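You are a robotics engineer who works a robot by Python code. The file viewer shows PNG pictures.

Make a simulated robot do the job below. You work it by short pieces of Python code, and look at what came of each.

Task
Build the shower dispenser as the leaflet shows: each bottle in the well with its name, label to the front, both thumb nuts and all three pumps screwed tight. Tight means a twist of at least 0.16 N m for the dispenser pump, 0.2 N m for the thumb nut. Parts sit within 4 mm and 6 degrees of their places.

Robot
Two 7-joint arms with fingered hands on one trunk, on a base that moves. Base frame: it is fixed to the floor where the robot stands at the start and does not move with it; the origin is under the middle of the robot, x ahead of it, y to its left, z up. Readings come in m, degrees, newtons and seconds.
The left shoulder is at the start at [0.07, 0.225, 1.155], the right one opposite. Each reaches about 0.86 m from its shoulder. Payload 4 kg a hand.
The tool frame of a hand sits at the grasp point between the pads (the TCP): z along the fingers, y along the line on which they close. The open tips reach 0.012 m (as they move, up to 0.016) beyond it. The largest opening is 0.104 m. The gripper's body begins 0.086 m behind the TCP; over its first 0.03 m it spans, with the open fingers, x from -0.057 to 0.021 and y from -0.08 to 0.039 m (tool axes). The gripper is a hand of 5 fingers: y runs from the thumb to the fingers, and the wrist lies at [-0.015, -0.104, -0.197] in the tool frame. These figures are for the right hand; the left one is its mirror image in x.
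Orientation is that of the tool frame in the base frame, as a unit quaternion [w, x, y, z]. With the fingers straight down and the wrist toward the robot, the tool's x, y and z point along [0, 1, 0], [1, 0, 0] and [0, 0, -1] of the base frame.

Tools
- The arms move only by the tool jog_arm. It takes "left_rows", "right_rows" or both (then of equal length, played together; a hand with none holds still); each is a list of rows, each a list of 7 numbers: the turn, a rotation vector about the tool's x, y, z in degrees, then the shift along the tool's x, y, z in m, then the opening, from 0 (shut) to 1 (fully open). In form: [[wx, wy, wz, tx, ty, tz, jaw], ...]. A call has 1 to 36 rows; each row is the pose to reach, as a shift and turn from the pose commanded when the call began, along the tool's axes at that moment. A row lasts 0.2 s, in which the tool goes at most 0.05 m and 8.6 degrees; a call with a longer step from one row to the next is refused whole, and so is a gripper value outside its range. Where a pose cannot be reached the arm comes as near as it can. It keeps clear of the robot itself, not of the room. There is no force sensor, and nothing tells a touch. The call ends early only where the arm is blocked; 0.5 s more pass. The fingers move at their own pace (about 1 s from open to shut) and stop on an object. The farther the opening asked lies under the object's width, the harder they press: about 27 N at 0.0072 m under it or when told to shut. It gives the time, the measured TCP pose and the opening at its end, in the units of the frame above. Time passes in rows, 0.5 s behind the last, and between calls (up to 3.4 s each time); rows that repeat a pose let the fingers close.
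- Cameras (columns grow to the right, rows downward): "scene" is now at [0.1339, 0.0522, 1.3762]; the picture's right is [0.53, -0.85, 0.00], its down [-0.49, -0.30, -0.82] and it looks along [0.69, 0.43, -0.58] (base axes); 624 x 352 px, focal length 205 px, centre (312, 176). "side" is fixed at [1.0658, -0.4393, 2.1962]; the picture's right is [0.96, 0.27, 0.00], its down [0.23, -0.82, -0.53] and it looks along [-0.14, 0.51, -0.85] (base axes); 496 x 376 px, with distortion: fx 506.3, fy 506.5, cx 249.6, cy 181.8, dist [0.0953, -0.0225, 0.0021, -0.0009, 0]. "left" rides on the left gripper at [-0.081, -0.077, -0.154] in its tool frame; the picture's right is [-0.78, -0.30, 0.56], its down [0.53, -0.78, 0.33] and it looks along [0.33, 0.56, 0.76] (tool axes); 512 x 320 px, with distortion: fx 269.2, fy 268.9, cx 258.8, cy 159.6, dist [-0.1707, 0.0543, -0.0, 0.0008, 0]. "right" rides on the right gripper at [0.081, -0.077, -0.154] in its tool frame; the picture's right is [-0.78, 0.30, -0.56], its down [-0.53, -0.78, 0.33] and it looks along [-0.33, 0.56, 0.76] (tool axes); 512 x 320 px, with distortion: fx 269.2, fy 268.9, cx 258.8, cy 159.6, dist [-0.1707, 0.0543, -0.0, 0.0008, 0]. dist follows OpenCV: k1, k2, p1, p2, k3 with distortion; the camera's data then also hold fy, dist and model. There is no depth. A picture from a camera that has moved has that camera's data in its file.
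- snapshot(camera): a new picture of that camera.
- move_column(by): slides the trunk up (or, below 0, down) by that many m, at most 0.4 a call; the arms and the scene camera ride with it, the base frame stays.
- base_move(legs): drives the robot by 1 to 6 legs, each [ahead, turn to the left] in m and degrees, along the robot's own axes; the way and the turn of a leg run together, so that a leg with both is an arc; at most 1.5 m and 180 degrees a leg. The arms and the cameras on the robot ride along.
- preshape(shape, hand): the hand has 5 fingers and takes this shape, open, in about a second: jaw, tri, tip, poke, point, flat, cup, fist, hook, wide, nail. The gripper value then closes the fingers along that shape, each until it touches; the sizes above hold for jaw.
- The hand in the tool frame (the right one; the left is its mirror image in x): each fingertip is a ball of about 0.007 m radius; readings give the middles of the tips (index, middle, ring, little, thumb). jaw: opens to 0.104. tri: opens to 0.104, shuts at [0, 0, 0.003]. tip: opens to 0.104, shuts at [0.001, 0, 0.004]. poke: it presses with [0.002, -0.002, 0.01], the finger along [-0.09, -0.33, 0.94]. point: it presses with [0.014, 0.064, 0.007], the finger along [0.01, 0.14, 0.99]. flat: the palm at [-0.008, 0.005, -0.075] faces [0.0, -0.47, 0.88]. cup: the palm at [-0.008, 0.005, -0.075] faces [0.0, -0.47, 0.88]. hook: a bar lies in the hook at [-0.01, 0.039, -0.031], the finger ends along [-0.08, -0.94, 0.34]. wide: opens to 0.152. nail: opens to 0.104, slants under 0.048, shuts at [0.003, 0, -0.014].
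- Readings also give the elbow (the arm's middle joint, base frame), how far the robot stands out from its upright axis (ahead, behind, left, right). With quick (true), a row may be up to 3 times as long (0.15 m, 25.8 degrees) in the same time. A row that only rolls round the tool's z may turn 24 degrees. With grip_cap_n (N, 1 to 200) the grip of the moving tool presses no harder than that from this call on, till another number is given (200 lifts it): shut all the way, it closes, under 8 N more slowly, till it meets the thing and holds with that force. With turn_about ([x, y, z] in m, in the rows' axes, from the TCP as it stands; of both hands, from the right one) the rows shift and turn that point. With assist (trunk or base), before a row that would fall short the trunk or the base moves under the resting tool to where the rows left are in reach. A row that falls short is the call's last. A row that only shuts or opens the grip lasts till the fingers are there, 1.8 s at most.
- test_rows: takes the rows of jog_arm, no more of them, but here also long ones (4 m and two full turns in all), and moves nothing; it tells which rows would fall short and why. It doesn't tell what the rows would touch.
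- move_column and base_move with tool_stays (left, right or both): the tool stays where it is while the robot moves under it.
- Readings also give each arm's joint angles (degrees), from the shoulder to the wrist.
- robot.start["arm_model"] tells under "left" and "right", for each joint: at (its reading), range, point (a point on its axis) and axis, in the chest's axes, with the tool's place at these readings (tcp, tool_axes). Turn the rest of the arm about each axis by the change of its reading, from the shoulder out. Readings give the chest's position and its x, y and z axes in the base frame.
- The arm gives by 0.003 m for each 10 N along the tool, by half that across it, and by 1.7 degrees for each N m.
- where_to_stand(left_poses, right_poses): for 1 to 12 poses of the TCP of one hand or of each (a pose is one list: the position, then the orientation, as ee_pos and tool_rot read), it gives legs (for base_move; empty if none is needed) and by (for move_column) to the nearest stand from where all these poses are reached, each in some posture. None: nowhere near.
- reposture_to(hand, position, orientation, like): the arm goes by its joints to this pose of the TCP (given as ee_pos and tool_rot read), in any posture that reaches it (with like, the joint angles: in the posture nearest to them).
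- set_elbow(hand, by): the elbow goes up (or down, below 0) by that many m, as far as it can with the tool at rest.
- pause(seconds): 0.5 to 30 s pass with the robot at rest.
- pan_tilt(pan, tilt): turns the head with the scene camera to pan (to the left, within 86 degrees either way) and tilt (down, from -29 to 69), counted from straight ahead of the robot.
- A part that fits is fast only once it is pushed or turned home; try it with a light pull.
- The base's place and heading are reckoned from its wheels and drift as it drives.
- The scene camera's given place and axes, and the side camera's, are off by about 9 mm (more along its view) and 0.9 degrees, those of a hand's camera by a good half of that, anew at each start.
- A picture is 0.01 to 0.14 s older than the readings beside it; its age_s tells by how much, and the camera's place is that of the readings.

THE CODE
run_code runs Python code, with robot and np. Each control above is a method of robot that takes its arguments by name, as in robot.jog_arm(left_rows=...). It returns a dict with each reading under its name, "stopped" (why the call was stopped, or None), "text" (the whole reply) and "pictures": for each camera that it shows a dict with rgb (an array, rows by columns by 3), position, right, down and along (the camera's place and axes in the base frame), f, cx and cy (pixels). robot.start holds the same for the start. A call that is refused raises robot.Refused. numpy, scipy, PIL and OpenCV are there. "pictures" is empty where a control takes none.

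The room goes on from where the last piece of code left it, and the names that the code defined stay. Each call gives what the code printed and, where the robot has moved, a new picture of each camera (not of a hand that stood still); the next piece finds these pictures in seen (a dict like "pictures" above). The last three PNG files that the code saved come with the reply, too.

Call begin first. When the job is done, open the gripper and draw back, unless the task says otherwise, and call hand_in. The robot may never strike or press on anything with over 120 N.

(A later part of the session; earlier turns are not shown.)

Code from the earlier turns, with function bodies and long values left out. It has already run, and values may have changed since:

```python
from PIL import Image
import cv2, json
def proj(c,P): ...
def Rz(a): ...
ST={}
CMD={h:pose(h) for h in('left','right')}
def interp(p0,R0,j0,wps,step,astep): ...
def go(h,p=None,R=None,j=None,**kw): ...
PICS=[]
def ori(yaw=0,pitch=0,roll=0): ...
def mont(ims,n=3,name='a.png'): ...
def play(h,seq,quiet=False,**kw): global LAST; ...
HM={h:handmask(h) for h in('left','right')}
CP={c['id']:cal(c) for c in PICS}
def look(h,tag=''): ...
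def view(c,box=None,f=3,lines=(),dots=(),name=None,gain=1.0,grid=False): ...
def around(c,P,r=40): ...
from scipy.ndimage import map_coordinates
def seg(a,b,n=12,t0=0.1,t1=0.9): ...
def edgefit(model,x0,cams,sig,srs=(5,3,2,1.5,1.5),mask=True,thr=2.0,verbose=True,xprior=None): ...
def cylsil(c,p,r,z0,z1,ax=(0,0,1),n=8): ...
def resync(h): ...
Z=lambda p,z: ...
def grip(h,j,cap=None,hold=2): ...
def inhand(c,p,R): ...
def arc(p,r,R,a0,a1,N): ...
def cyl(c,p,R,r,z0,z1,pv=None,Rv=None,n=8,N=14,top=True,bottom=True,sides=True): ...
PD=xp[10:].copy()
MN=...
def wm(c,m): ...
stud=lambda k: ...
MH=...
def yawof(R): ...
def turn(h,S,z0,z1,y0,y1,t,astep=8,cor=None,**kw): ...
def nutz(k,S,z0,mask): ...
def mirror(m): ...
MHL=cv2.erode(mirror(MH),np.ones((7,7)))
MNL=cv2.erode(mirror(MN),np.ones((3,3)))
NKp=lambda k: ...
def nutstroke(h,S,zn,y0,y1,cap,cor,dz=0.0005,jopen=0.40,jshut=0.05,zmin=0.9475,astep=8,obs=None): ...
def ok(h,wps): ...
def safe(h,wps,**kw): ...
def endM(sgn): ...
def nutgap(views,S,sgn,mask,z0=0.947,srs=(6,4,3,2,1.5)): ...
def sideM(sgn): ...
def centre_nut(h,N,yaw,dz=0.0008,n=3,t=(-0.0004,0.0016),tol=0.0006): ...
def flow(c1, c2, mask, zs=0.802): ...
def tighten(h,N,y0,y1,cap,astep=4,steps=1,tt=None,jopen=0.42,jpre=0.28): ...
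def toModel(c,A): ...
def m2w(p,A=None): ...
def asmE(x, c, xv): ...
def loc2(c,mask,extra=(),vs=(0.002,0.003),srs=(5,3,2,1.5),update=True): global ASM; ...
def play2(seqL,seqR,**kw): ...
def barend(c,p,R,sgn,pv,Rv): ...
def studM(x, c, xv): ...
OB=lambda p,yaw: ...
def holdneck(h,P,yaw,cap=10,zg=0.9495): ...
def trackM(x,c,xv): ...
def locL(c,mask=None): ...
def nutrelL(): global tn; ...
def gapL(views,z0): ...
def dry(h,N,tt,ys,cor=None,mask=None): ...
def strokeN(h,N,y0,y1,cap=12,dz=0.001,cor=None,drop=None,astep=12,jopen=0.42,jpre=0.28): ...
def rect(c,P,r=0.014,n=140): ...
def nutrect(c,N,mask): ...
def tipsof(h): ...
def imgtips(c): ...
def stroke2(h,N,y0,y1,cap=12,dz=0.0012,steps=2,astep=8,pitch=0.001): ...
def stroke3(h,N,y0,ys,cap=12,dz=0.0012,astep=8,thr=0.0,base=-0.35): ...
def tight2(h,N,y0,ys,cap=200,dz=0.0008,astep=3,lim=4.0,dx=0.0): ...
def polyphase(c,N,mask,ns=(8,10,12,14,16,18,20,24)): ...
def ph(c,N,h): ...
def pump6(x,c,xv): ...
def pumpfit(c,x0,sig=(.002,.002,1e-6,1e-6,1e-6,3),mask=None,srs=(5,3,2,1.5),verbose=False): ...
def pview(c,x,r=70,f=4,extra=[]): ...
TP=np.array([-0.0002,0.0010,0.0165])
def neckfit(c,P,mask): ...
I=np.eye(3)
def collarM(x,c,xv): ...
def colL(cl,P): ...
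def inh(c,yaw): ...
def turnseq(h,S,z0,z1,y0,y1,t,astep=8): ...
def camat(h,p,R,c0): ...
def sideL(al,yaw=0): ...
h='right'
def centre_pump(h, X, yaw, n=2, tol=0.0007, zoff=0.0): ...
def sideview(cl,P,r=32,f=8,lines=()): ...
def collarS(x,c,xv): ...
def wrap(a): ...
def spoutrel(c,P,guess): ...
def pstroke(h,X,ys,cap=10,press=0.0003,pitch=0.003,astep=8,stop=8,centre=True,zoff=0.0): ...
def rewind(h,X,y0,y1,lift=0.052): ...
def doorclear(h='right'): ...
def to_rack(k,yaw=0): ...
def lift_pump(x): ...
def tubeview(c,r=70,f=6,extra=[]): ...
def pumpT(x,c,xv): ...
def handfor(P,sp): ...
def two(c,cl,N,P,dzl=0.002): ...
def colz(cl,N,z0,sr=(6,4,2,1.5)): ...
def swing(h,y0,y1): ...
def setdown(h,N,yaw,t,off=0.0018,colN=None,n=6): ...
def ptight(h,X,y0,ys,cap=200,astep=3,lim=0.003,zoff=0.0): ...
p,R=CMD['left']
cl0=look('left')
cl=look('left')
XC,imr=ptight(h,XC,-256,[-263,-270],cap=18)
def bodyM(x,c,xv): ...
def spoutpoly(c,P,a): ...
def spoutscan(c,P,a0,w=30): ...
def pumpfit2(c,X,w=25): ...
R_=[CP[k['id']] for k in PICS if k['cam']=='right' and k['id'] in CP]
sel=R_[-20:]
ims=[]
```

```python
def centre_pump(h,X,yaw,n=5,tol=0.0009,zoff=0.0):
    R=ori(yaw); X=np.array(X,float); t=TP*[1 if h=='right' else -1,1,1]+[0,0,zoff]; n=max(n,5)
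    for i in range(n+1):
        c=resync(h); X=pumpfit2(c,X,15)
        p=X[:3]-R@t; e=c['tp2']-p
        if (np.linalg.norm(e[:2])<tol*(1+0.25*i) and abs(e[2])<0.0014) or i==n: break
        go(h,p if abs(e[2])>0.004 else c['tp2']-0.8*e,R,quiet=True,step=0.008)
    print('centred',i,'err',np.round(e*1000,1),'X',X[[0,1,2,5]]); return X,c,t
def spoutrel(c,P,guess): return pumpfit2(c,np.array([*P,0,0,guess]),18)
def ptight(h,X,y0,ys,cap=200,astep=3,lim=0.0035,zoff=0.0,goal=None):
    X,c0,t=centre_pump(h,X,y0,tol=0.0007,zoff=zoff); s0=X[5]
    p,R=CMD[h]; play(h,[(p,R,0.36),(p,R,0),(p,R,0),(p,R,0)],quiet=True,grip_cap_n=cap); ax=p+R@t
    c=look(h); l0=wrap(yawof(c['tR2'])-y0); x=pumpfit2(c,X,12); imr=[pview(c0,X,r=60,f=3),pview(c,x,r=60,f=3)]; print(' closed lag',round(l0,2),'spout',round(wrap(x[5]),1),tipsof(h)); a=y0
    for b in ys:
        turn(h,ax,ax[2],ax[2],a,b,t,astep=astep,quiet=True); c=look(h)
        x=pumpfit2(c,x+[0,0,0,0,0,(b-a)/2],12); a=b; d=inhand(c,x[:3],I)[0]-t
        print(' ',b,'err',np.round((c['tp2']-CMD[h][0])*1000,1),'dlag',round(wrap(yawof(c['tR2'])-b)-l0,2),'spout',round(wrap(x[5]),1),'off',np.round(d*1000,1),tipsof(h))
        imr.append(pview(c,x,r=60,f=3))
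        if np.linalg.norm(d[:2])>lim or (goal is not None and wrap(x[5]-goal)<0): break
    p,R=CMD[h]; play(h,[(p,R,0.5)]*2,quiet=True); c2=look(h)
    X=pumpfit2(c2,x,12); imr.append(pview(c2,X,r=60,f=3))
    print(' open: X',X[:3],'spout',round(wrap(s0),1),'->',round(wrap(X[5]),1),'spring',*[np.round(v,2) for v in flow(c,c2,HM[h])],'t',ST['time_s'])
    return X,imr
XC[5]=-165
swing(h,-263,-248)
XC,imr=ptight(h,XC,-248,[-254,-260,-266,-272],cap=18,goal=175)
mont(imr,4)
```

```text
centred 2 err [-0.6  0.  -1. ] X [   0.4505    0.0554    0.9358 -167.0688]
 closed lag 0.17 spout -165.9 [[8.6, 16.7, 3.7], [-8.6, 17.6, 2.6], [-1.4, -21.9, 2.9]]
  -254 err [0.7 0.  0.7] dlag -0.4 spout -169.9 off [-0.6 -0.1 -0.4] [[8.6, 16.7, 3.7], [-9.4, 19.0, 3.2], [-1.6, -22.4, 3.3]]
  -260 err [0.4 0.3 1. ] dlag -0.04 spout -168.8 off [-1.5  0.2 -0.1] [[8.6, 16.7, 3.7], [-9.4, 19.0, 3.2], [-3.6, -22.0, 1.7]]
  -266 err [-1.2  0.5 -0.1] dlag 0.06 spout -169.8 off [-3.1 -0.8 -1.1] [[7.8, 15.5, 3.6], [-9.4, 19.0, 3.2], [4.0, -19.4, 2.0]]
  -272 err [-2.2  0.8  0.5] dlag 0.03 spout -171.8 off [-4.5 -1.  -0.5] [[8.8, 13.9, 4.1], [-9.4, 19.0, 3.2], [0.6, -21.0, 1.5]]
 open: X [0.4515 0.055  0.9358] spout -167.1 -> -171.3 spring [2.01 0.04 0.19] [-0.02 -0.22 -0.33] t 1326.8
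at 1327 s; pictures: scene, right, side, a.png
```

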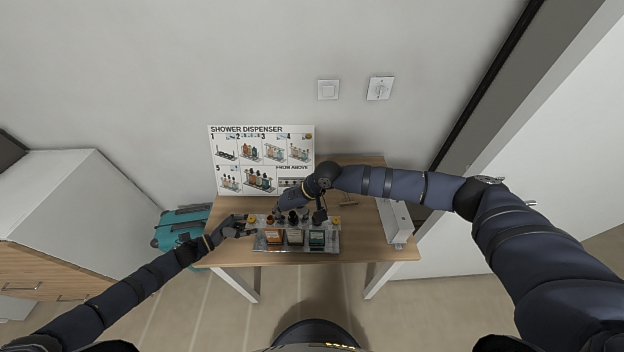

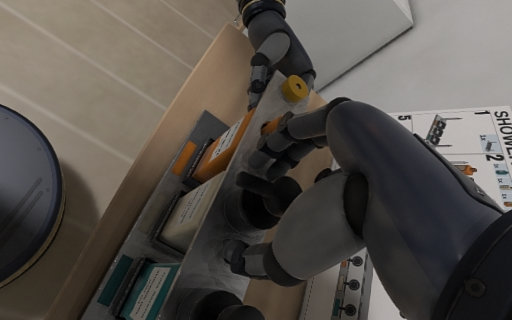

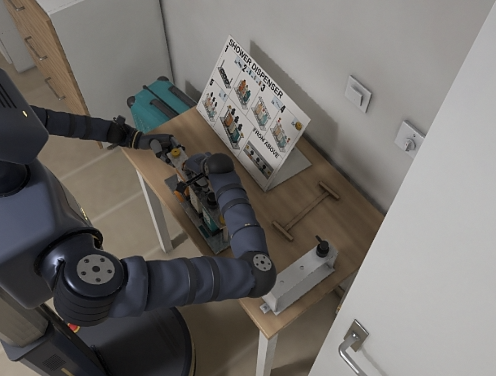

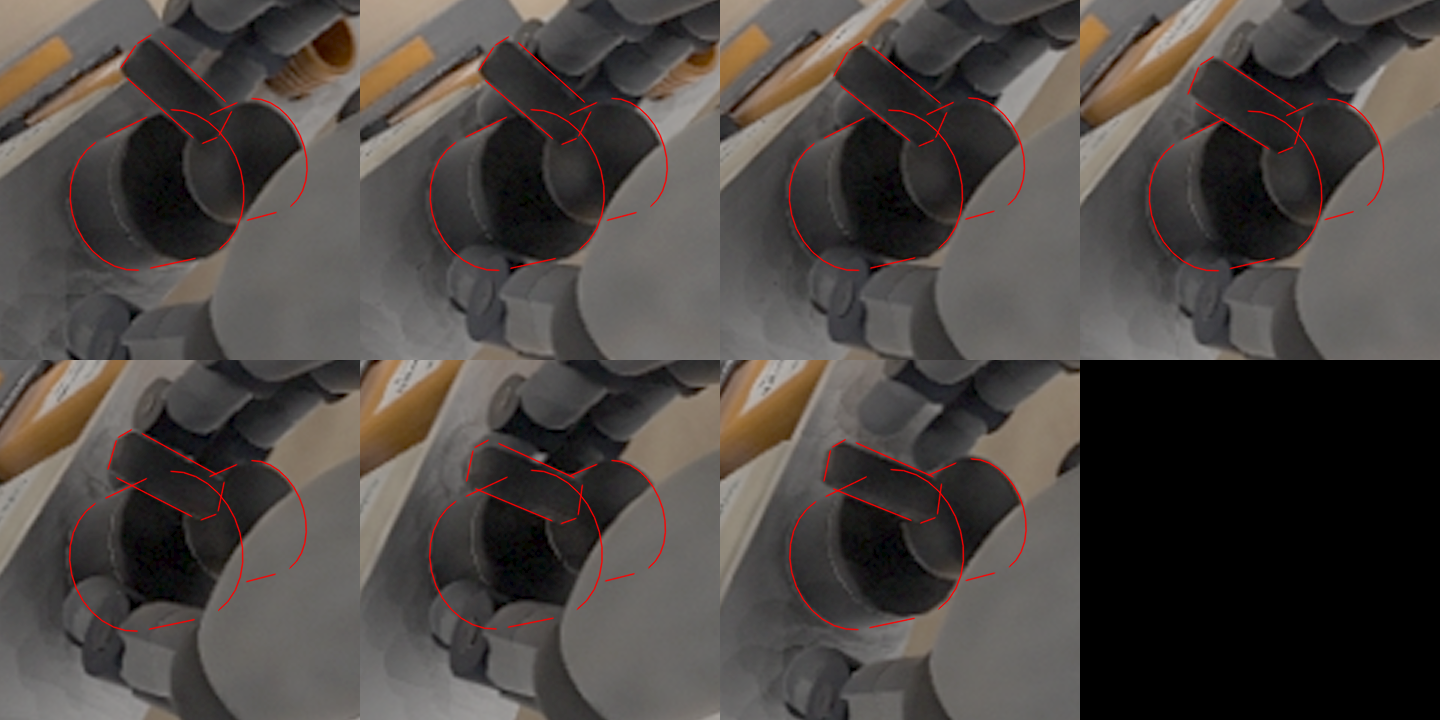

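```python
swing(h,-272,-254)
XC,imr=ptight(h,XC,-254,[-259,-264,-269,-274],cap=200,goal=175.5)
mont(imr,4)
```

```text
centred 0 err [-0.   0.5 -0.7] X [   0.4502    0.0556    0.9358 -169.9801]
 closed lag 0.1 spout -169.1 [[8.8, 16.3, 3.9], [-10.3, 16.0, 4.1], [-1.6, -21.7, 3.5]]
  -259 err [-0.2 -0.7 -0.3] dlag -0.36 spout -168.3 off [-0.7 -0.9 -1. ] [[8.2, 16.8, 4.4], [-10.4, 17.6, 3.6], [-3.8, -21.9, 3.1]]
  -264 err [-0.3  0.3 -0.7] dlag 0.27 spout -168.0 off [-0.6 -1.1 -1.4] [[8.8, 15.0, 3.8], [-10.4, 17.6, 3.6], [-4.5, -22.0, 3.3]]
  -269 err [-0.3 -0.6 -0.5] dlag 0.19 spout -168.7 off [-0.8 -1.4 -1.2] [[11.8, 14.2, 3.7], [-10.4, 17.6, 3.6], [3.1, -21.4, 2.3]]
  -274 err [-0.8  0.2 -0.2] dlag 0.11 spout -169.0 off [-1.8 -1.2 -0.9] [[10.5, 12.4, 3.1], [-10.4, 17.6, 3.6], [1.8, -20.9, 1.7]]
 open: X [0.4509 0.0556 0.9358] spout -170.0 -> -168.9 spring [ 0.6  -0.51 -1.54] [ 0.07  0.14 -0.5 ] t 1336.7
at 1337 s; pictures: scene, side, a.png
```

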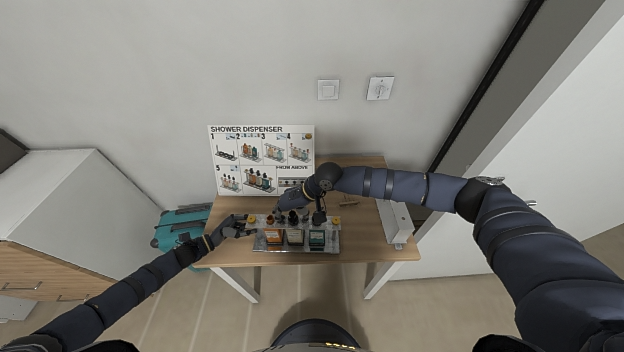

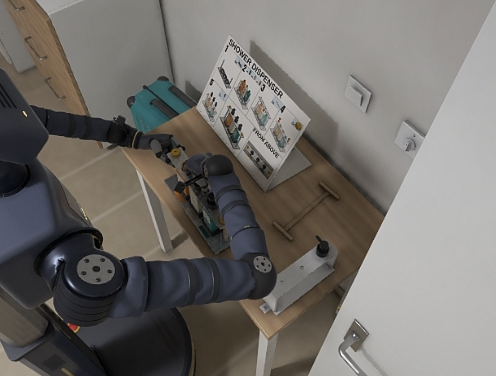

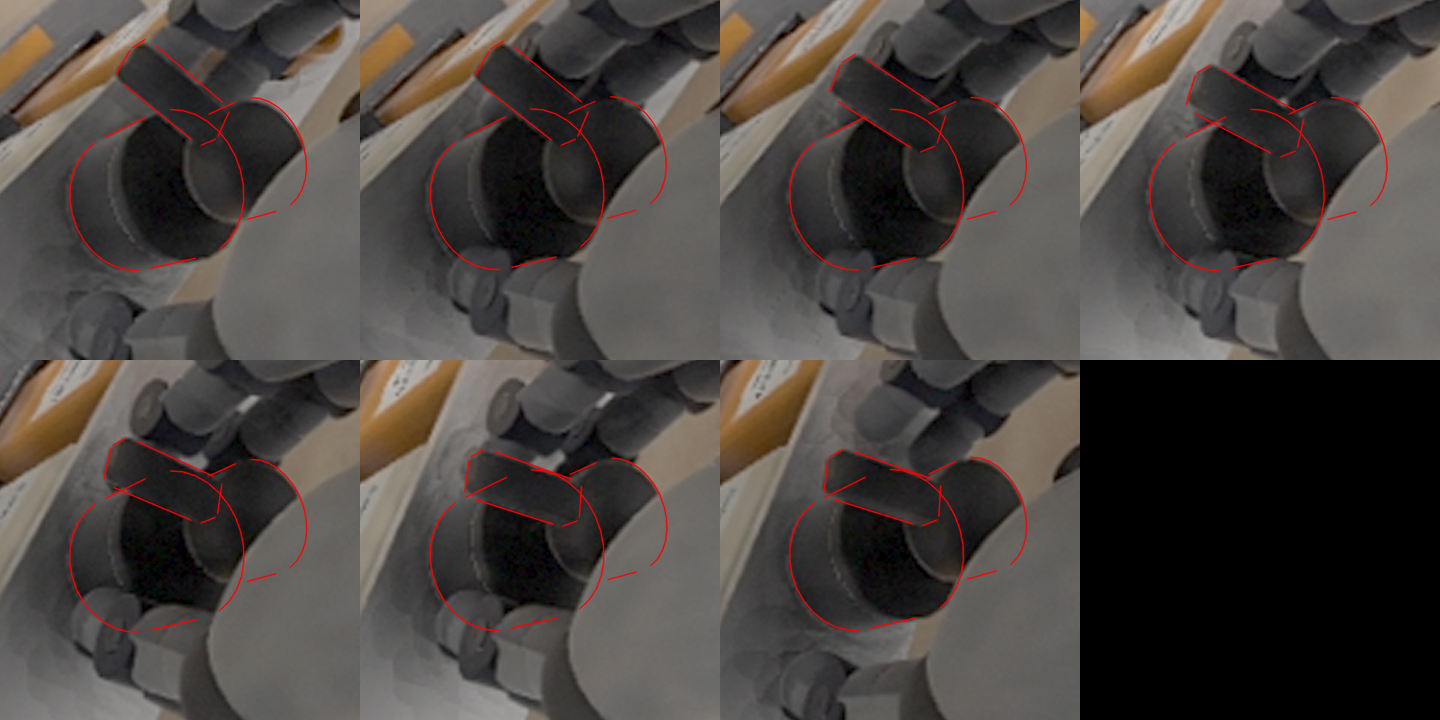

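```python
swing(h,-274,-270)
XC,imr=ptight(h,XC,-270,[-266,-262,-258,-254],cap=7,lim=0.005)
sA=XC[5]
resync(h); t=TP.copy(); zt=XC[2]+0.065
p,R=CMD[h]; play(h,interp(p,R,0.5,[(Z(XC[:3],zt)-ori(-254)@t,ori(-254),0.5)],0.015,7),quiet=True); V=[look(h)]
turn(h,XC[:3],zt,zt,-254,-274,t,astep=12,quiet=True); V.append(look(h))
def barM(x,c,xv):
    p=np.array([x[0],x[1],x[3]]);R=Rz(x[2]); e=(c['position']-np.array([xv[0],xv[1],xv[3]]))@Rz(xv[2]); L=[]
    for sx in(1,-1):
        dz=-0.004 if sx*e[0]>0.024 else 0; L.append(seg(p+R@[sx*.024,.152,dz],p+R@[sx*.024,-.152,dz],60,.02,.98))
    return L
ims=[]
for k in V:
    b=edgefit(barM,[0.451,0.055,-2.8,0.9325],[wm(k,MH)],(.003,1e-6,1.5,.001),srs=(5,3,2,1.5)); x=pumpfit2(k,XC,12); print('spout',x[5],'rel to bar',wrap(x[5]-b[2]-180))
    ims.append(view(k,(40,0,360,320),3,barM(b,k,b)+pump6(x,k,x),gain=1.6))
mont(ims,2)
```

```text
centred 4 err [-0.  -0.5  1. ] X [   0.4508    0.056     0.9358 -168.8277]
 closed lag -0.11 spout -169.0 [[9.5, 20.3, 3.5], [-8.7, 21.8, 3.9], [-0.7, -22.0, 3.1]]
  -266 err [1.1 0.1 0.3] dlag -0.21 spout -166.0 off [-0.2  0.9  1.3] [[8.0, 19.1, 4.1], [-8.4, 20.4, 3.3], [0.5, -22.3, 3.1]]
  -262 err [ 0.2 -0.2  0.9] dlag 0.11 spout -165.2 off [-0.4  1.4  1.9] [[8.0, 19.1, 4.1], [-8.4, 20.4, 3.3], [1.2, -21.5, 2.5]]
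  -258 err [-0.1  0.6  1.2] dlag 0.02 spout -163.9 off [-0.3  1.4  2.2] [[8.0, 19.1, 4.1], [-8.7, 19.3, 4.2], [2.2, -22.4, 2.3]]
  -254 err [0.3 0.3 1.1] dlag -0.31 spout -163.9 off [-0.9  1.3  2. ] [[9.2, 18.6, 3.6], [-8.7, 19.3, 4.2], [2.2, -22.4, 2.3]]
 open: X [0.4508 0.055  0.9358] spout -168.8 -> -167.6 spring [0.4 0.7 0.6] [ 0.09 -0.13  0.41] t 1347.8
fit [ 0.4506  0.055  -2.8963  0.9334] n 61 rms px 0.84
spout -166.85500498984624 rel to bar 16.041313530232003
fit [ 0.4518  0.055  -3.0071  0.933 ] n 63 rms px 0.5
spout -166.7695771058757 rel to bar 16.23748738415219
at 1351 s; pictures: scene, right, left, side, a.png
```

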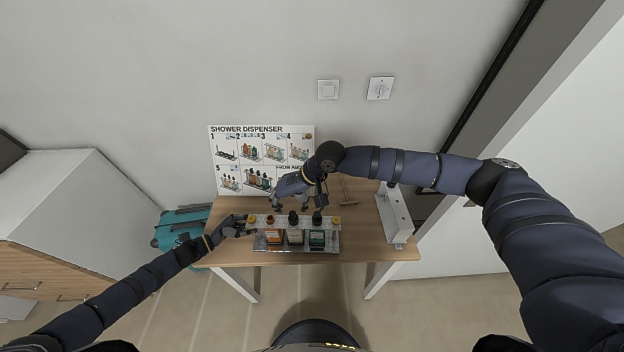

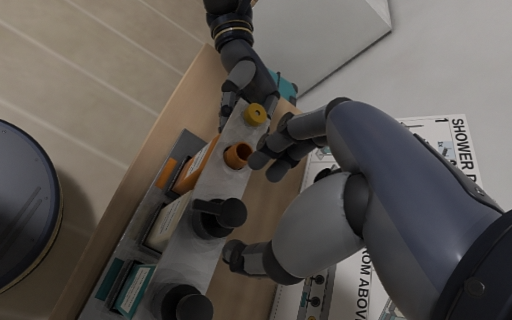

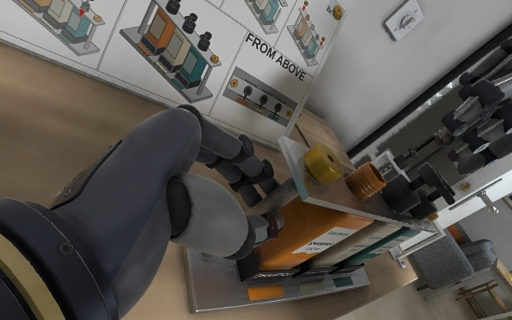

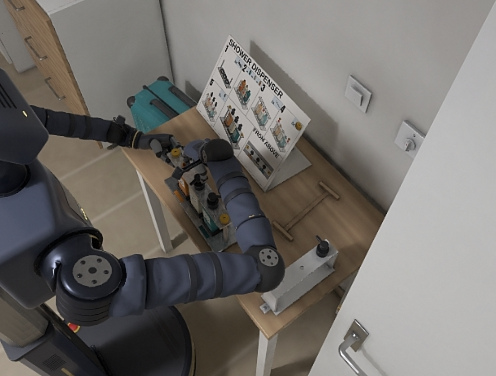

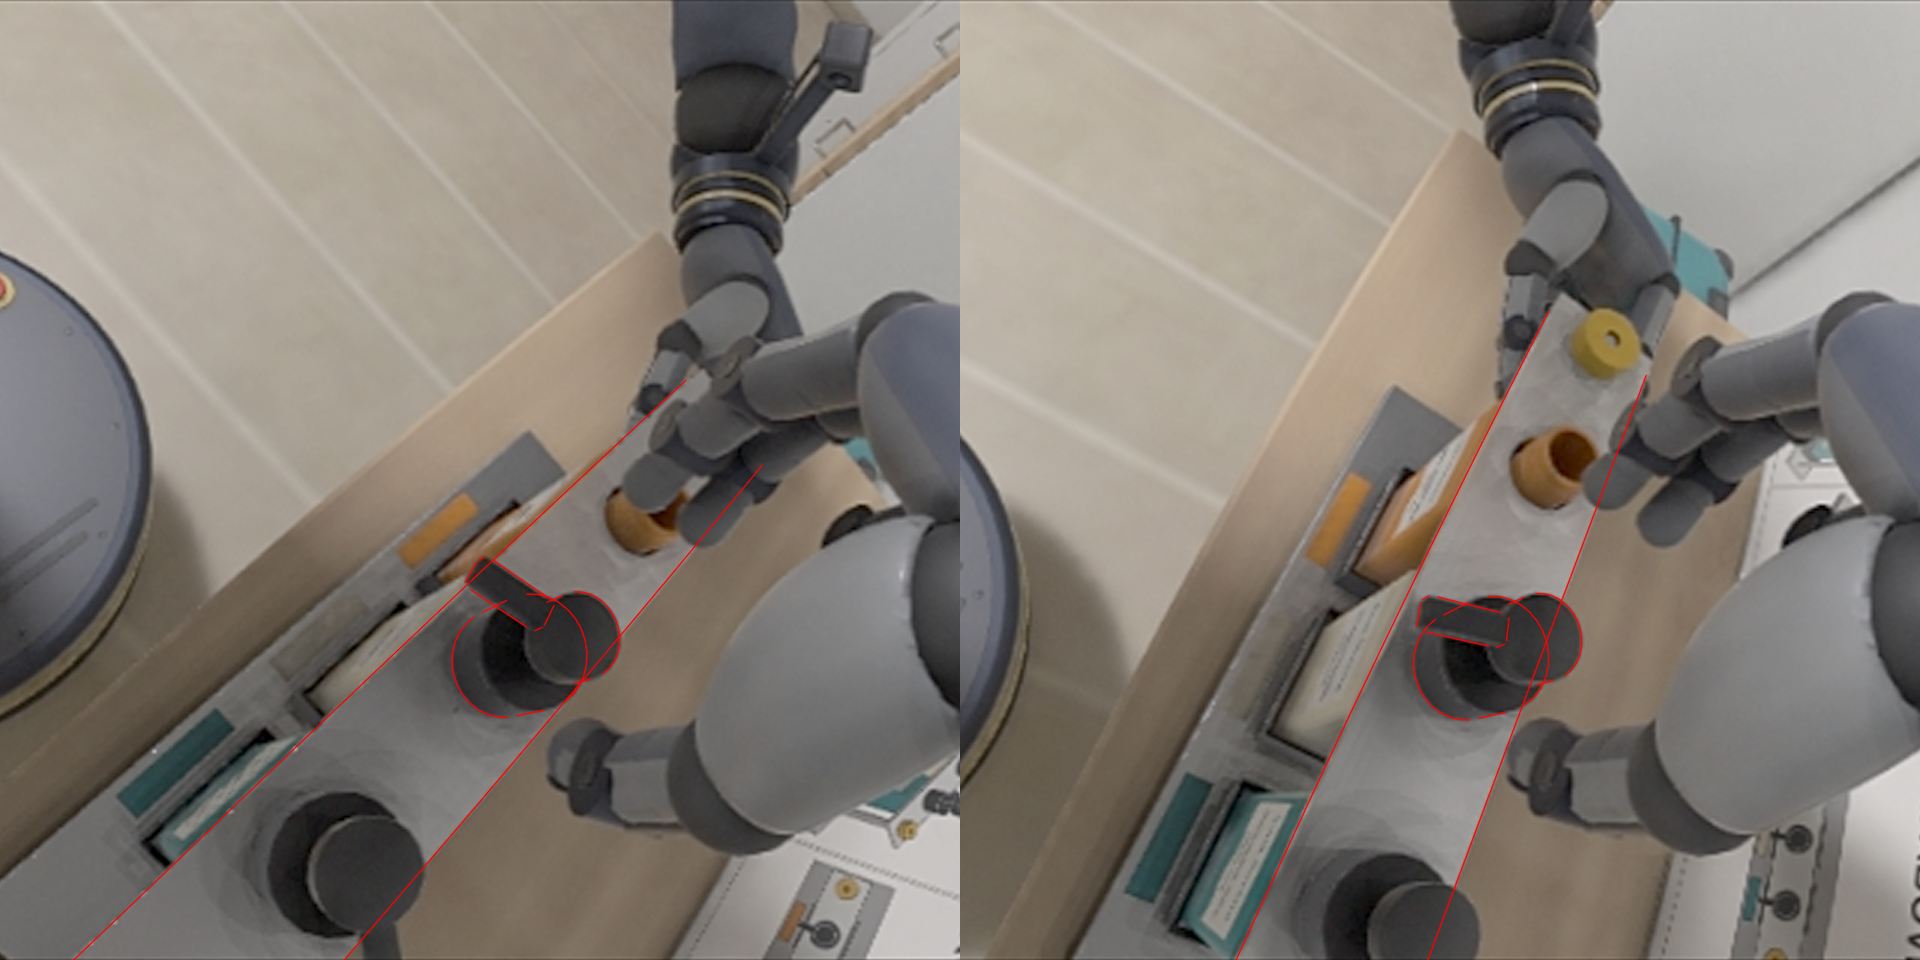

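```python
resync(h); go(h,XC[:3]+[0,0,0.012]-ori(-274)@t,ori(-274),quiet=True,step=0.012)
XC[5]=-167
XC,imr=ptight(h,XC,-274,[-268,-262,-256,-250,-244],cap=200,lim=0.004)
mont(imr,4)
```

```text
centred 3 err [-0.1  1.2  0.6] X [   0.45      0.0552    0.9358 -165.639 ]
 closed lag 0.25 spout -162.9 [[7.9, 14.5, 4.0], [-8.9, 17.3, 4.1], [0.1, -23.2, 3.3]]
  -268 err [1.  1.1 0. ] dlag -0.28 spout -158.7 off [2.1 0.5 0.6] [[10.2, 15.5, 4.0], [-7.7, 17.7, 4.0], [2.0, -22.1, 2.9]]
  -262 err [ 1.1  0.7 -0.1] dlag -0.55 spout -159.9 off [3.9 0.2 0.5] [[9.1, 14.9, 3.5], [-8.1, 16.1, 4.2], [3.6, -22.3, 2.9]]
  -256 err [-0.6  0.2  0.2] dlag -0.32 spout -144.5 off [ 1.3 -0.7  0.8] [[9.0, 13.3, 4.7], [-7.5, 18.3, 3.9], [-1.9, -22.4, 3.0]]
  -250 err [-0.8  0.7 -0.2] dlag -0.5 spout -134.9 off [-1.1  0.1  0.4] [[10.6, 13.3, 3.3], [-7.4, 17.3, 4.4], [-1.9, -22.4, 3.0]]
  -244 err [-0.9 -1.1  0. ] dlag -0.45 spout -130.9 off [-1.   0.9  0.6] [[9.2, 14.3, 3.3], [-7.4, 17.3, 4.4], [-0.9, -22.6, 3.5]]
 open: X [0.4494 0.0551 0.9358] spout -165.6 -> -137.0 spring [ 0.97 -0.27 -1.12] [-0.25 -0.18  0.01] t 1365.0
at 1365 s; pictures: scene, right, side, a.png
```

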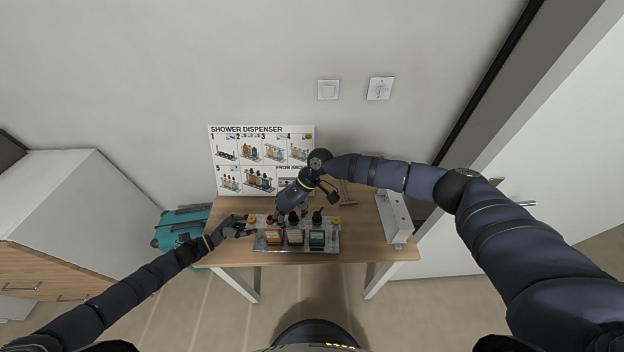

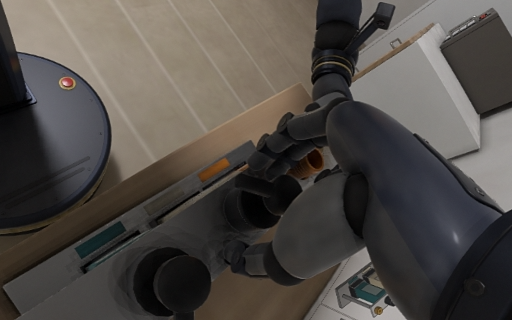

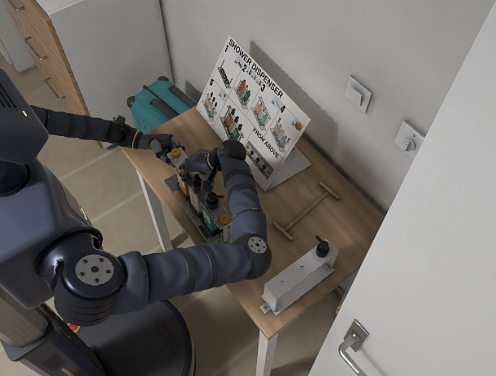

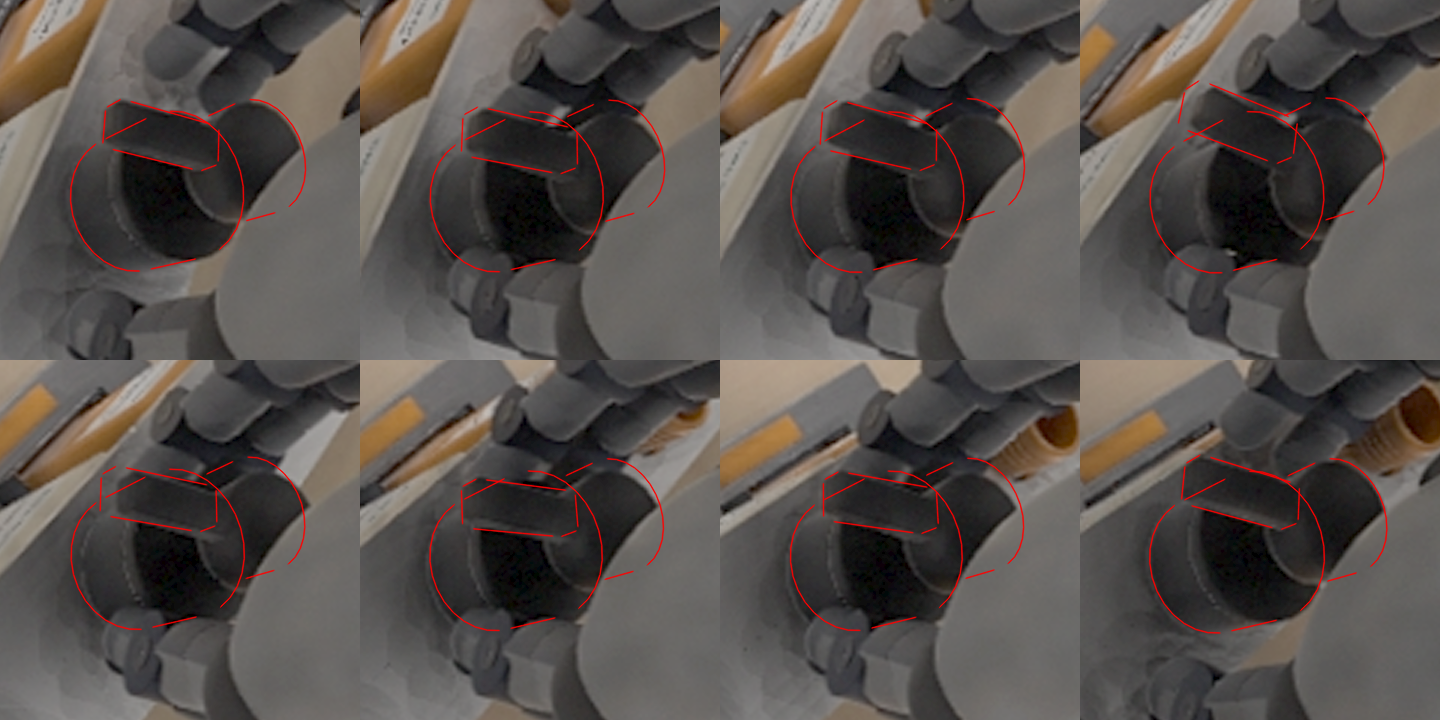

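```python
YH=[None]
def yawnow(h,near): return near+wrap(yawof(CMD[h][1])-near)
def run_turns(h,X,y,need,lo=-275,hi=62,cap=10,relmin=76,relmax=128,seg=70):
    # turn the pump by 'need' degrees (negative = clockwise); y = present hand yaw; returns X, y, done
    X=np.array(X,float); done=0; sg=np.sign(need); ims=[]
    while (need-done)*sg>4:
        best=None
        for y0 in np.arange(lo,hi+0.1,1.):
            rel=wrap(X[5]-y0)
            if relmin<=rel<=relmax:
                room=min(y0-lo if sg<0 else hi-y0,abs(need-done)); cost=-room+0.02*abs(y0-y)+0.05*abs(rel-100)
                if best is None or cost<best[0]: best=(cost,y0,room)
        _,y0,room=best
        relnow=wrap(X[5]-y)
        if abs(y0-y)>1:
            if abs(y0-y)<90 and 45<relnow<140: swing(h,y,y0)
            elif not rewind(h,X,y,y0): return X,y0,done,ims
        X[5]=wrap(X[5]-y0)+y0; s0=X[5]; y1=y0+sg*room
        X,imr,hit=pstroke(h,X,list(np.round(np.linspace(y0,y1,int(np.ceil(room/seg))+1),1)),cap=cap,press=-0.0003*sg,stop=16,astep=12); ims+=imr[-1:]
        done+=X[5]-s0; y=yawnow(h,y1 if not hit else (y0+y1)/2); print('== done',round(done,1),'of',need)
        if hit: break
    return X,y,done,ims
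XC,yh,dn,ims=run_turns(h,XC,-244,680)
mont(ims,len(ims))
```

```text
centred 1 err [ 0.1 -0.1 -0.5] X [   0.4507    0.0557    0.9358 -136.1562]
 closed rel 126.9 lag -0.19 [[8.8, 18.8, 3.8], [-9.2, 18.9, 3.9], [0.0, -22.1, 3.6]]
  -199.6 err [-0.3 -1.8  0.6] lag 0.04 rel 126.9 spout -72.7 [[7.9, 19.1, 4.1], [-9.2, 18.9, 3.9], [0.0, -22.1, 3.6]]
  -134.2 err [ 0.5 -1.7  0.2] lag 0.12 rel 122.8 spout -11.4 [[7.9, 19.1, 4.1], [-9.2, 18.9, 3.9], [0.0, -22.1, 3.6]]
  -68.8 err [ 0.6 -0.9  0.1] lag 0.16 rel 125.1 spout 56.3 [[9.3, 18.9, 3.8], [-9.2, 18.9, 3.9], [0.2, -21.3, 2.9]]
  -3.4 err [-0.6 -0.1  0. ] lag 0.17 rel 125.3 spout 121.9 [[9.3, 18.9, 3.8], [-9.2, 18.9, 3.9], [-0.8, -20.6, 2.4]]
  62.0 err [-0.1 -1.3  0.3] lag 0.34 rel 125.9 spout -172.1 [[9.3, 18.9, 3.8], [-8.2, 19.2, 3.8], [0.1, -22.1, 2.8]]
 open: X [0.4519 0.0556 0.9385] spout 187.9 spring [-0.48  0.34 -0.84] [ 0.01  0.14 -0.15] q [91.3, 15.9, -124.7, 104.1, -135.1, 27.9, -123.4] t 1379.7
== done 324.9 of 680
centred 1 err [-0.6  0.2  0.5] X [   0.4511    0.0559    0.9385 -171.8031]
 closed rel 105.3 lag 0.11 [[7.6, 17.1, 4.7], [-8.9, 19.0, 3.3], [0.9, -23.1, 2.3]]
  -207.6 err [ 0.4 -1.3  0.2] lag -0.22 rel 101.2 spout -106.4 [[8.0, 17.1, 4.3], [-9.0, 18.4, 3.4], [3.0, -21.3, 3.1]]
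  -140.2 err [ 2.  -2.8  0.3] lag -0.08 rel 102.7 spout -37.5 [[8.0, 17.1, 4.3], [-8.7, 18.9, 4.5], [-0.4, -22.2, 1.9]]
  -72.8 err [ 1.3 -1.7 -0.4] lag -0.02 rel 104.2 spout 31.4 [[8.0, 17.1, 4.3], [-8.8, 18.5, 3.2], [-0.4, -22.2, 1.9]]
  -5.4 err [ 1.4 -0.3 -0.8] lag 0.17 rel 104.5 spout 99.1 [[8.0, 17.1, 4.3], [-8.8, 18.5, 3.2], [-0.4, -22.2, 1.9]]
  62.0 err [-0.3  0.3  0.5] lag 0.08 rel 100.6 spout 162.6 [[8.3, 16.2, 3.7], [-8.8, 18.5, 3.2], [-0.3, -22.3, 2.7]]
 open: X [0.4511 0.056  0.9413] spout 162.3 spring [-0.12 -0.21  0.47] [ 0.19 -0.03 -0.19] q [91.8, 15.4, -125.1, 104.0, -135.5, 27.6, -122.3] t 1401.6
== done 659.3 of 680
centred 1 err [-0.7 -0.2  1. ] X [  0.4515   0.056    0.9413 161.8507]
 closed rel 121.3 lag 0.1 [[8.8, 18.9, 3.4], [-9.0, 19.3, 2.8], [0.8, -22.2, 3.1]]
  61.7 err [ 0.5 -1.2 -0.3] lag -0.02 rel 120.4 spout -177.9 [[9.2, 20.4, 3.9], [-8.4, 19.4, 3.5], [0.7, -20.1, 3.6]]
 open: X [0.4517 0.0553 0.9415] spout 181.7 spring [-0.1  -0.38  0.5 ] [ 0.05 -0.02 -0.15] q [91.3, 16.0, -124.9, 104.2, -136.5, 27.9, -121.8] t 1408.6
== done 678.7 of 680
at 1409 s; pictures: scene, right, side, a.png
```

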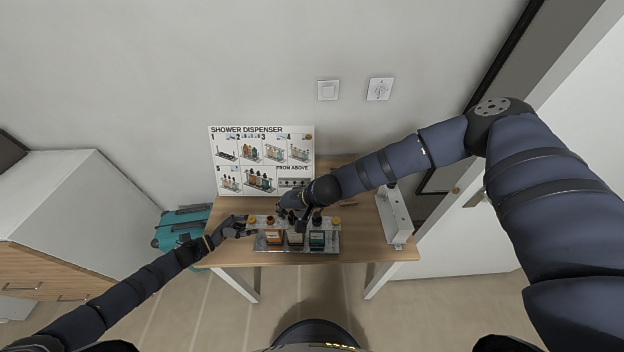

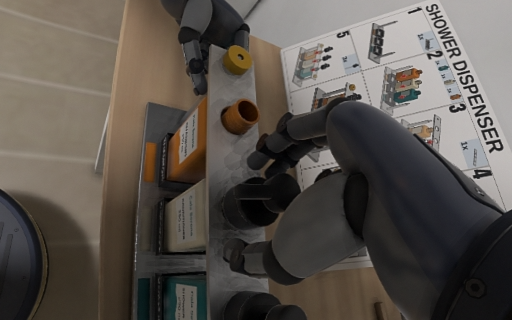

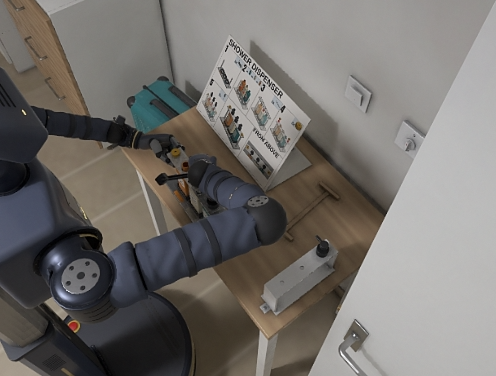

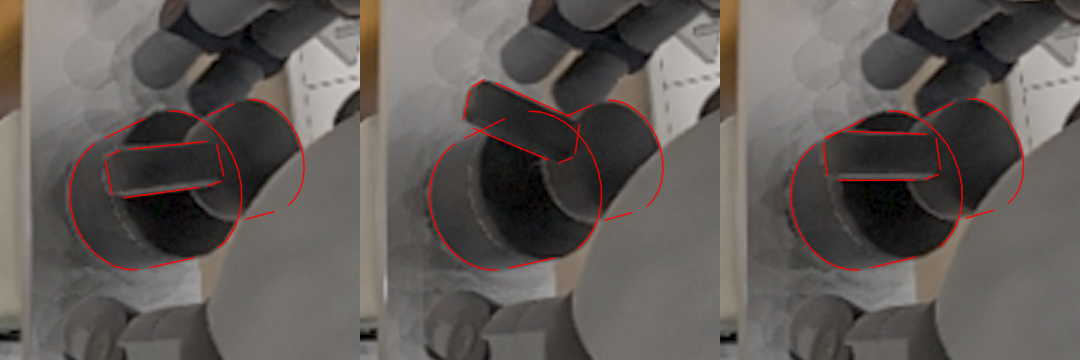

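```python
def free_and_reset(h,X,y0,sp_off,sp_set,N):
    X,c,t=centre_pump(h,X,y0); rel=X[5]-y0
    p,R=CMD[h]; play(h,[(p,R,0.36),(p,R,0),(p,R,0),(p,R,0)],quiet=True,grip_cap_n=10); ax=p+R@t; z=ax[2]+0.0003
    y1=y0+(sp_off-X[5])%360; ys=np.linspace(y0,y1,4)
    for a,b in zip(ys[:-1],ys[1:]):
        dz=0.003*(b-a)/360; turn(h,ax,z,z+dz,a,b,t,astep=10,quiet=True); z+=dz
    cl0=look('left')
    turn(h,ax,z,z+0.003,y1,y1+0.01,t,quiet=True); turn(h,ax,z+0.003,z+0.006,y1,y1+0.01,t,quiet=True); z+=0.006
    c=look(h); cl=look('left'); P=c['tp2']+c['tR2']@t; x=spoutrel(c,P,y1+rel); rel=x[5]-y1
    print('lifted P',P,'spout',wrap(x[5]),'colz',colz(cl,N,P[2]+0.002,sr=(3,2,1.5))[0],'was',colz(cl0,N,0.9456,sr=(3,2,1.5))[0])
    y2=y1+wrap(sp_set-x[5]); turn(h,ax,z,z,y1,y2,t,astep=6,quiet=True)
    return y2,t,ax,[view(k,around(k,Z(N,0.924),60),4,gain=1.6) for k in (cl0,cl)]
rewind(h,XC,61.7,-272); XC[5]=wrap(XC[5]+272)-272
y2,t,ax,ims=free_and_reset(h,XC,-272,42,-4,np.array([0.4517,0.055,0.954]))
mont(ims,2); print(y2,ax)
```

```text
centred 2 err [ 1.1  0.6 -0.7] X [   0.4511    0.0557    0.9415 -179.4936]
lifted P [0.4519 0.0567 0.9494] spout 41.852641744803094 colz 0.9513317761928811 was 0.9458201582543071
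-96.35902894400098 [0.4522 0.0562 0.9408]
at 1432 s; pictures: scene, right, side, a.png
```

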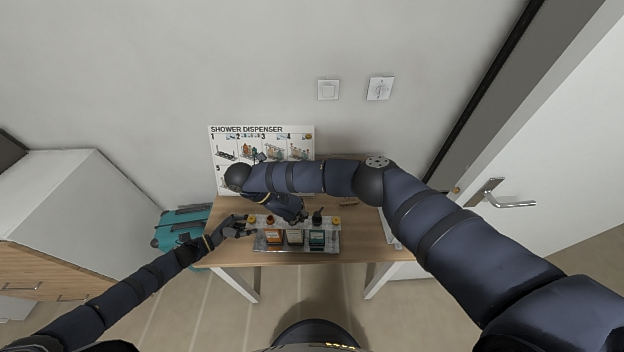

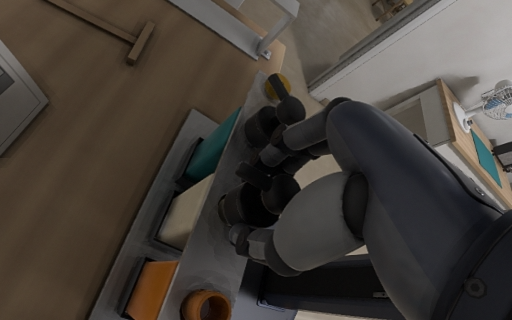

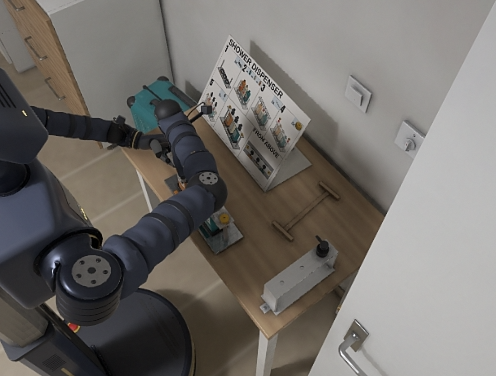

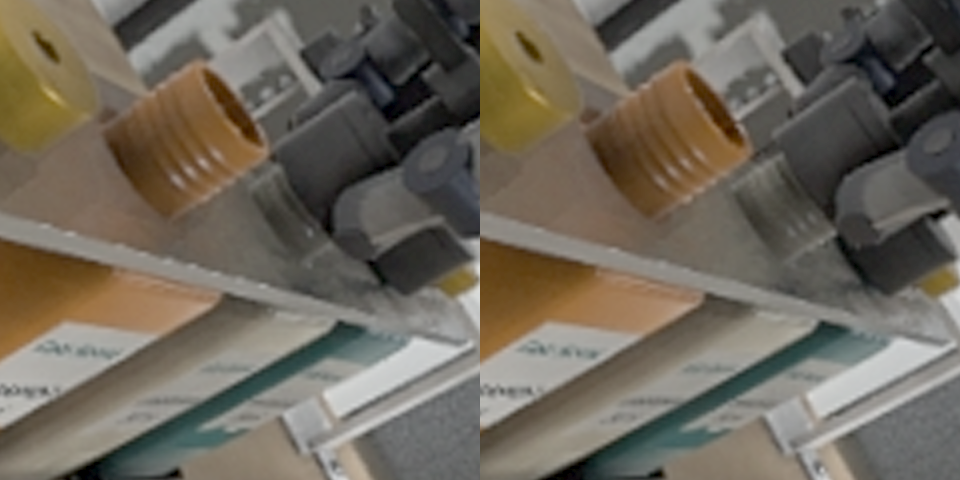

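```python
NCr2=np.array([0.4513,0.0558,0.954])
setdown(h,NCr2,y2,t,colN=np.array([0.4517,0.055,0.954]))
XC=np.array([*NCr2[:2],0.9432,0,0,-6]); XC,c,t=centre_pump(h,XC,-96)
print('start read',XC[5])
def trim(h,X,y,target):
    d=target-X[5]
    X,imr,hit=pstroke(h,X,[y,y+d],press=-0.0003,stop=16); return X,y+d
if XC[5]<-1.5: XC,yh=trim(h,XC,-96,0.5)
else: yh=-96
print(XC,yh)
c=look(h); Image.fromarray(pview(c,XC,r=60,f=4)).save('a.png')
```

```text
0.9465 hand [0.4515 0.0562 0.9458] left cam z 0.949
0.9433 hand [0.4511 0.0548 0.9441] left cam z 0.9464
0.9416 hand [0.451  0.0554 0.9427] left cam z 0.9452
0.9402 hand [0.4519 0.0554 0.9423] left cam z 0.945
right width 0.0518 tips [[9.4, 32.8, 4.6], [-8.8, 32.4, 3.9], [-0.4, -33.4, 2.8]]
centred 1 err [-0.3  0.  -0.8] X [ 0.4523  0.0546  0.9432 -5.1564]
start read -5.156444168151458
centred 0 err [-0.3  0.1 -0.8] X [ 0.4524  0.0545  0.9432 -4.9824]
 closed rel 95.9 lag -0.45 [[8.9, 18.6, 3.9], [-8.0, 18.7, 4.3], [0.8, -22.2, 3.4]]
  -90.34355583184855 err [0.6 0.6 0.4] lag 0.39 rel 91.5 spout 1.2 [[8.9, 18.6, 3.9], [-8.0, 18.7, 4.3], [2.4, -22.8, 3.4]]
 open: X [0.4517 0.054  0.9433] spout -2.0 spring [-0.18  0.37  0.4 ] [ 0.   -0.01  0.01] q [72.0, -13.0, -100.8, 65.5, -109.4, 113.7, -9.1] t 1442.1
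[ 0.4517  0.054   0.9433 -0.      0.     -2.042 ] -90.34355583184855
at 1442 s; pictures: scene, right, side, a.png
```

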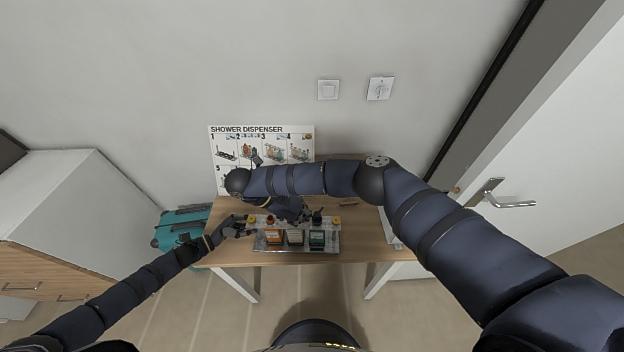

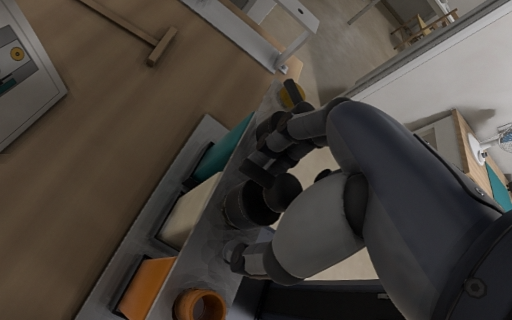

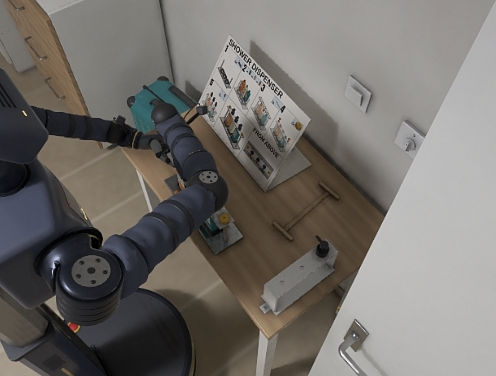

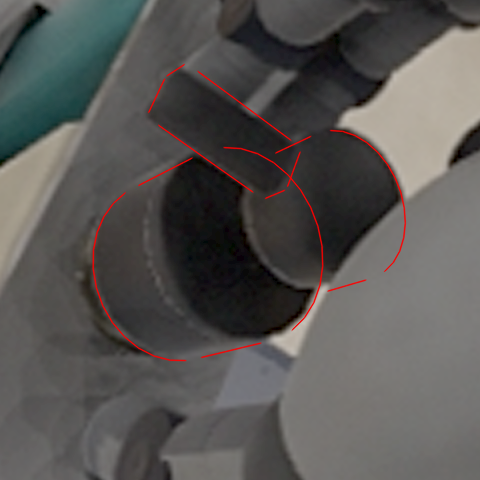

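```python
SC2=XC[5]
XC,imr,hit=pstroke(h,XC,[-90,-135,-180,-225,-275],press=0.001,stop=16); d0=XC[5]-SC2
XC,yh,dn,ims=run_turns(h,XC,-275,-850-d0)
print('total',d0+dn,yh)
mont(ims,len(ims))
```

```text
centred 2 err [ 0.4 -0.1 -0.3] X [ 0.4519  0.0535  0.9433 -1.1435]
 closed rel 88.7 lag 0.04 [[9.3, 18.6, 4.2], [-8.5, 19.5, 4.0], [0.0, -21.9, 1.8]]
  -135 err [-1.6  0.1  0.1] lag -0.26 rel 89.6 spout -45.4 [[9.1, 17.8, 4.5], [-9.3, 19.5, 4.2], [0.0, -21.9, 1.8]]
  -180 err [-1.2  0.5 -0.3] lag -0.4 rel 96.7 spout -83.3 [[9.1, 17.8, 4.5], [-8.2, 19.8, 4.1], [0.0, -21.9, 1.8]]
  -225 err [-2.8  1.8  0.1] lag -0.22 rel 97.8 spout -127.2 [[9.1, 17.8, 4.5], [-9.6, 20.4, 4.6], [0.0, -21.9, 1.8]]
  -275 err [-2.2 -0.4  0.5] lag -0.2 rel 98.2 spout -176.8 [[9.1, 17.8, 4.5], [-9.6, 20.4, 4.6], [-0.6, -20.5, 3.4]]
 open: X [0.4512 0.0546 0.9418] spout -178.5 spring [ 0.25 -0.61  0.29] [-0.17 -0.05  0.03] q [64.8, 23.9, -89.4, 96.2, -104.1, 47.0, 164.2] t 1454.8
centred 2 err [-0.  -0.2 -0.2] X [  0.4514   0.055    0.9418 182.529 ]
 closed rel 120.7 lag -0.04 [[9.6, 19.9, 4.0], [-8.7, 18.9, 2.9], [0.3, -20.4, 2.3]]
  -5.4 err [-0.2  0.1  1.1] lag 0.14 rel 123.2 spout 117.8 [[9.6, 19.9, 4.0], [-8.7, 18.9, 2.9], [0.3, -20.4, 2.3]]
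  -72.8 err [0.3 1.  0.7] lag -0.11 rel 124.2 spout 51.4 [[9.6, 19.9, 4.0], [-8.7, 18.9, 2.9], [-0.2, -20.9, 3.4]]
  -140.2 err [0.7 0.2 1. ] lag -0.13 rel 121.7 spout -18.5 [[7.7, 20.2, 4.5], [-8.7, 18.9, 2.9], [1.3, -21.1, 3.5]]
  -207.6 err [ 0.2 -0.1  1.6] lag -0.16 rel 124.5 spout -83.1 [[7.7, 20.2, 4.5], [-8.7, 18.9, 2.9], [-1.5, -21.1, 3.2]]
  -275.0 err [-0.1  0.1  1.3] lag 0.01 rel 125.0 spout -150.0 [[7.7, 20.2, 4.5], [-8.7, 18.9, 2.9], [-1.0, -20.4, 3.1]]
 open: X [0.4506 0.0561 0.939 ] spout -148.4 spring [-0.31 -0.22 -0.28] [-0.1  -0.05  0.11] q [64.5, 23.3, -89.2, 95.6, -104.7, 47.5, 163.9] t 1477.2
== done -329.9 of -673.5589771751182
centred 2 err [-1.   0.5 -1.2] X [   0.4496    0.0561    0.939  -149.2803]
 closed rel 76.1 lag 0.38 [[8.8, 19.3, 4.5], [-9.6, 17.9, 4.5], [0.0, -22.9, 2.8]]
  -275.0 err [1.2 0.1 1. ] lag -0.39 rel 78.3 spout 163.3 [[8.6, 18.0, 4.0], [-9.2, 19.4, 4.8], [-1.3, -22.1, 1.9]]
 open: X [0.4517 0.0557 0.9386] spout -201.4 spring [-0.56 -0.04 -0.02] [-0.09 -0.    0.07] q [65.2, 23.4, -90.7, 96.1, -105.2, 46.1, 165.5] t 1485.9
== done -382.9 of -673.5589771751182
centred 2 err [ 0.8  0.2 -0.3] X [  0.4516   0.0556   0.9386 164.2088]
 closed rel 107.6 lag -0.02 [[8.6, 17.6, 3.5], [-8.9, 18.6, 4.2], [0.2, -23.3, 2.9]]
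  -0.1 err [ 0.2 -0.6  0.6] lag 0.08 rel 108.4 spout 108.3 [[8.5, 18.4, 2.3], [-9.6, 19.4, 2.8], [0.0, -22.3, 3.2]]
  -58.3 err [-0.4 -0.5 -0.5] lag -0.14 rel 109.0 spout 50.7 [[8.5, 18.4, 2.3], [-8.3, 20.5, 4.0], [-0.4, -20.9, 2.7]]
  -116.4 err [-0.3 -0.6  0.8] lag 0.01 rel 107.8 spout -8.6 [[9.1, 18.0, 4.4], [-8.3, 20.5, 4.0], [-0.4, -21.9, 2.9]]
  -174.5 err [-0.8 -1.2 -0.1] lag -0.01 rel 106.7 spout -67.8 [[9.1, 19.1, 3.8], [-8.3, 20.5, 4.0], [0.0, -20.7, 3.6]]
  -232.7 err [-0.8 -0.8 -0.1] lag -0.24 rel 106.2 spout -126.5 [[9.3, 18.1, 3.9], [-9.6, 17.8, 4.8], [1.0, -21.4, 3.3]]
 open: X [0.45   0.0553 0.9362] spout -126.7 spring [ 1.09  0.08 -1.7 ] [-0.09 -0.21  0.2 ] q [63.6, 12.8, -83.1, 75.0, -79.8, 70.7, 106.3] t 1506.8
== done -668.2 of -673.5589771751182
centred 1 err [ 0.5 -0.3  0.1] X [   0.4501    0.0547    0.9362 -127.0754]
 closed rel 100.3 lag -0.07 [[8.1, 19.7, 3.6], [-9.4, 21.0, 3.8], [-0.4, -21.2, 2.9]]
  -232.3 err [ 0.   0.1 -0.2] lag 0.19 rel 103.0 spout -129.3 [[7.3, 18.8, 3.9], [-7.6, 19.1, 4.0], [-0.4, -21.2, 2.9]]
 open: X [0.4497 0.0551 0.9362] spout -129.3 spring [ 0.04  0.12 -0.36] [ 0.02  0.   -0.02] q [63.7, 13.1, -83.0, 75.3, -79.5, 71.0, 105.8] t 1513.0
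== done -670.9 of -673.5589771751182
total -847.2994244715514 -232.29999999999995
at 1513 s; pictures: scene, right, side, a.png
```

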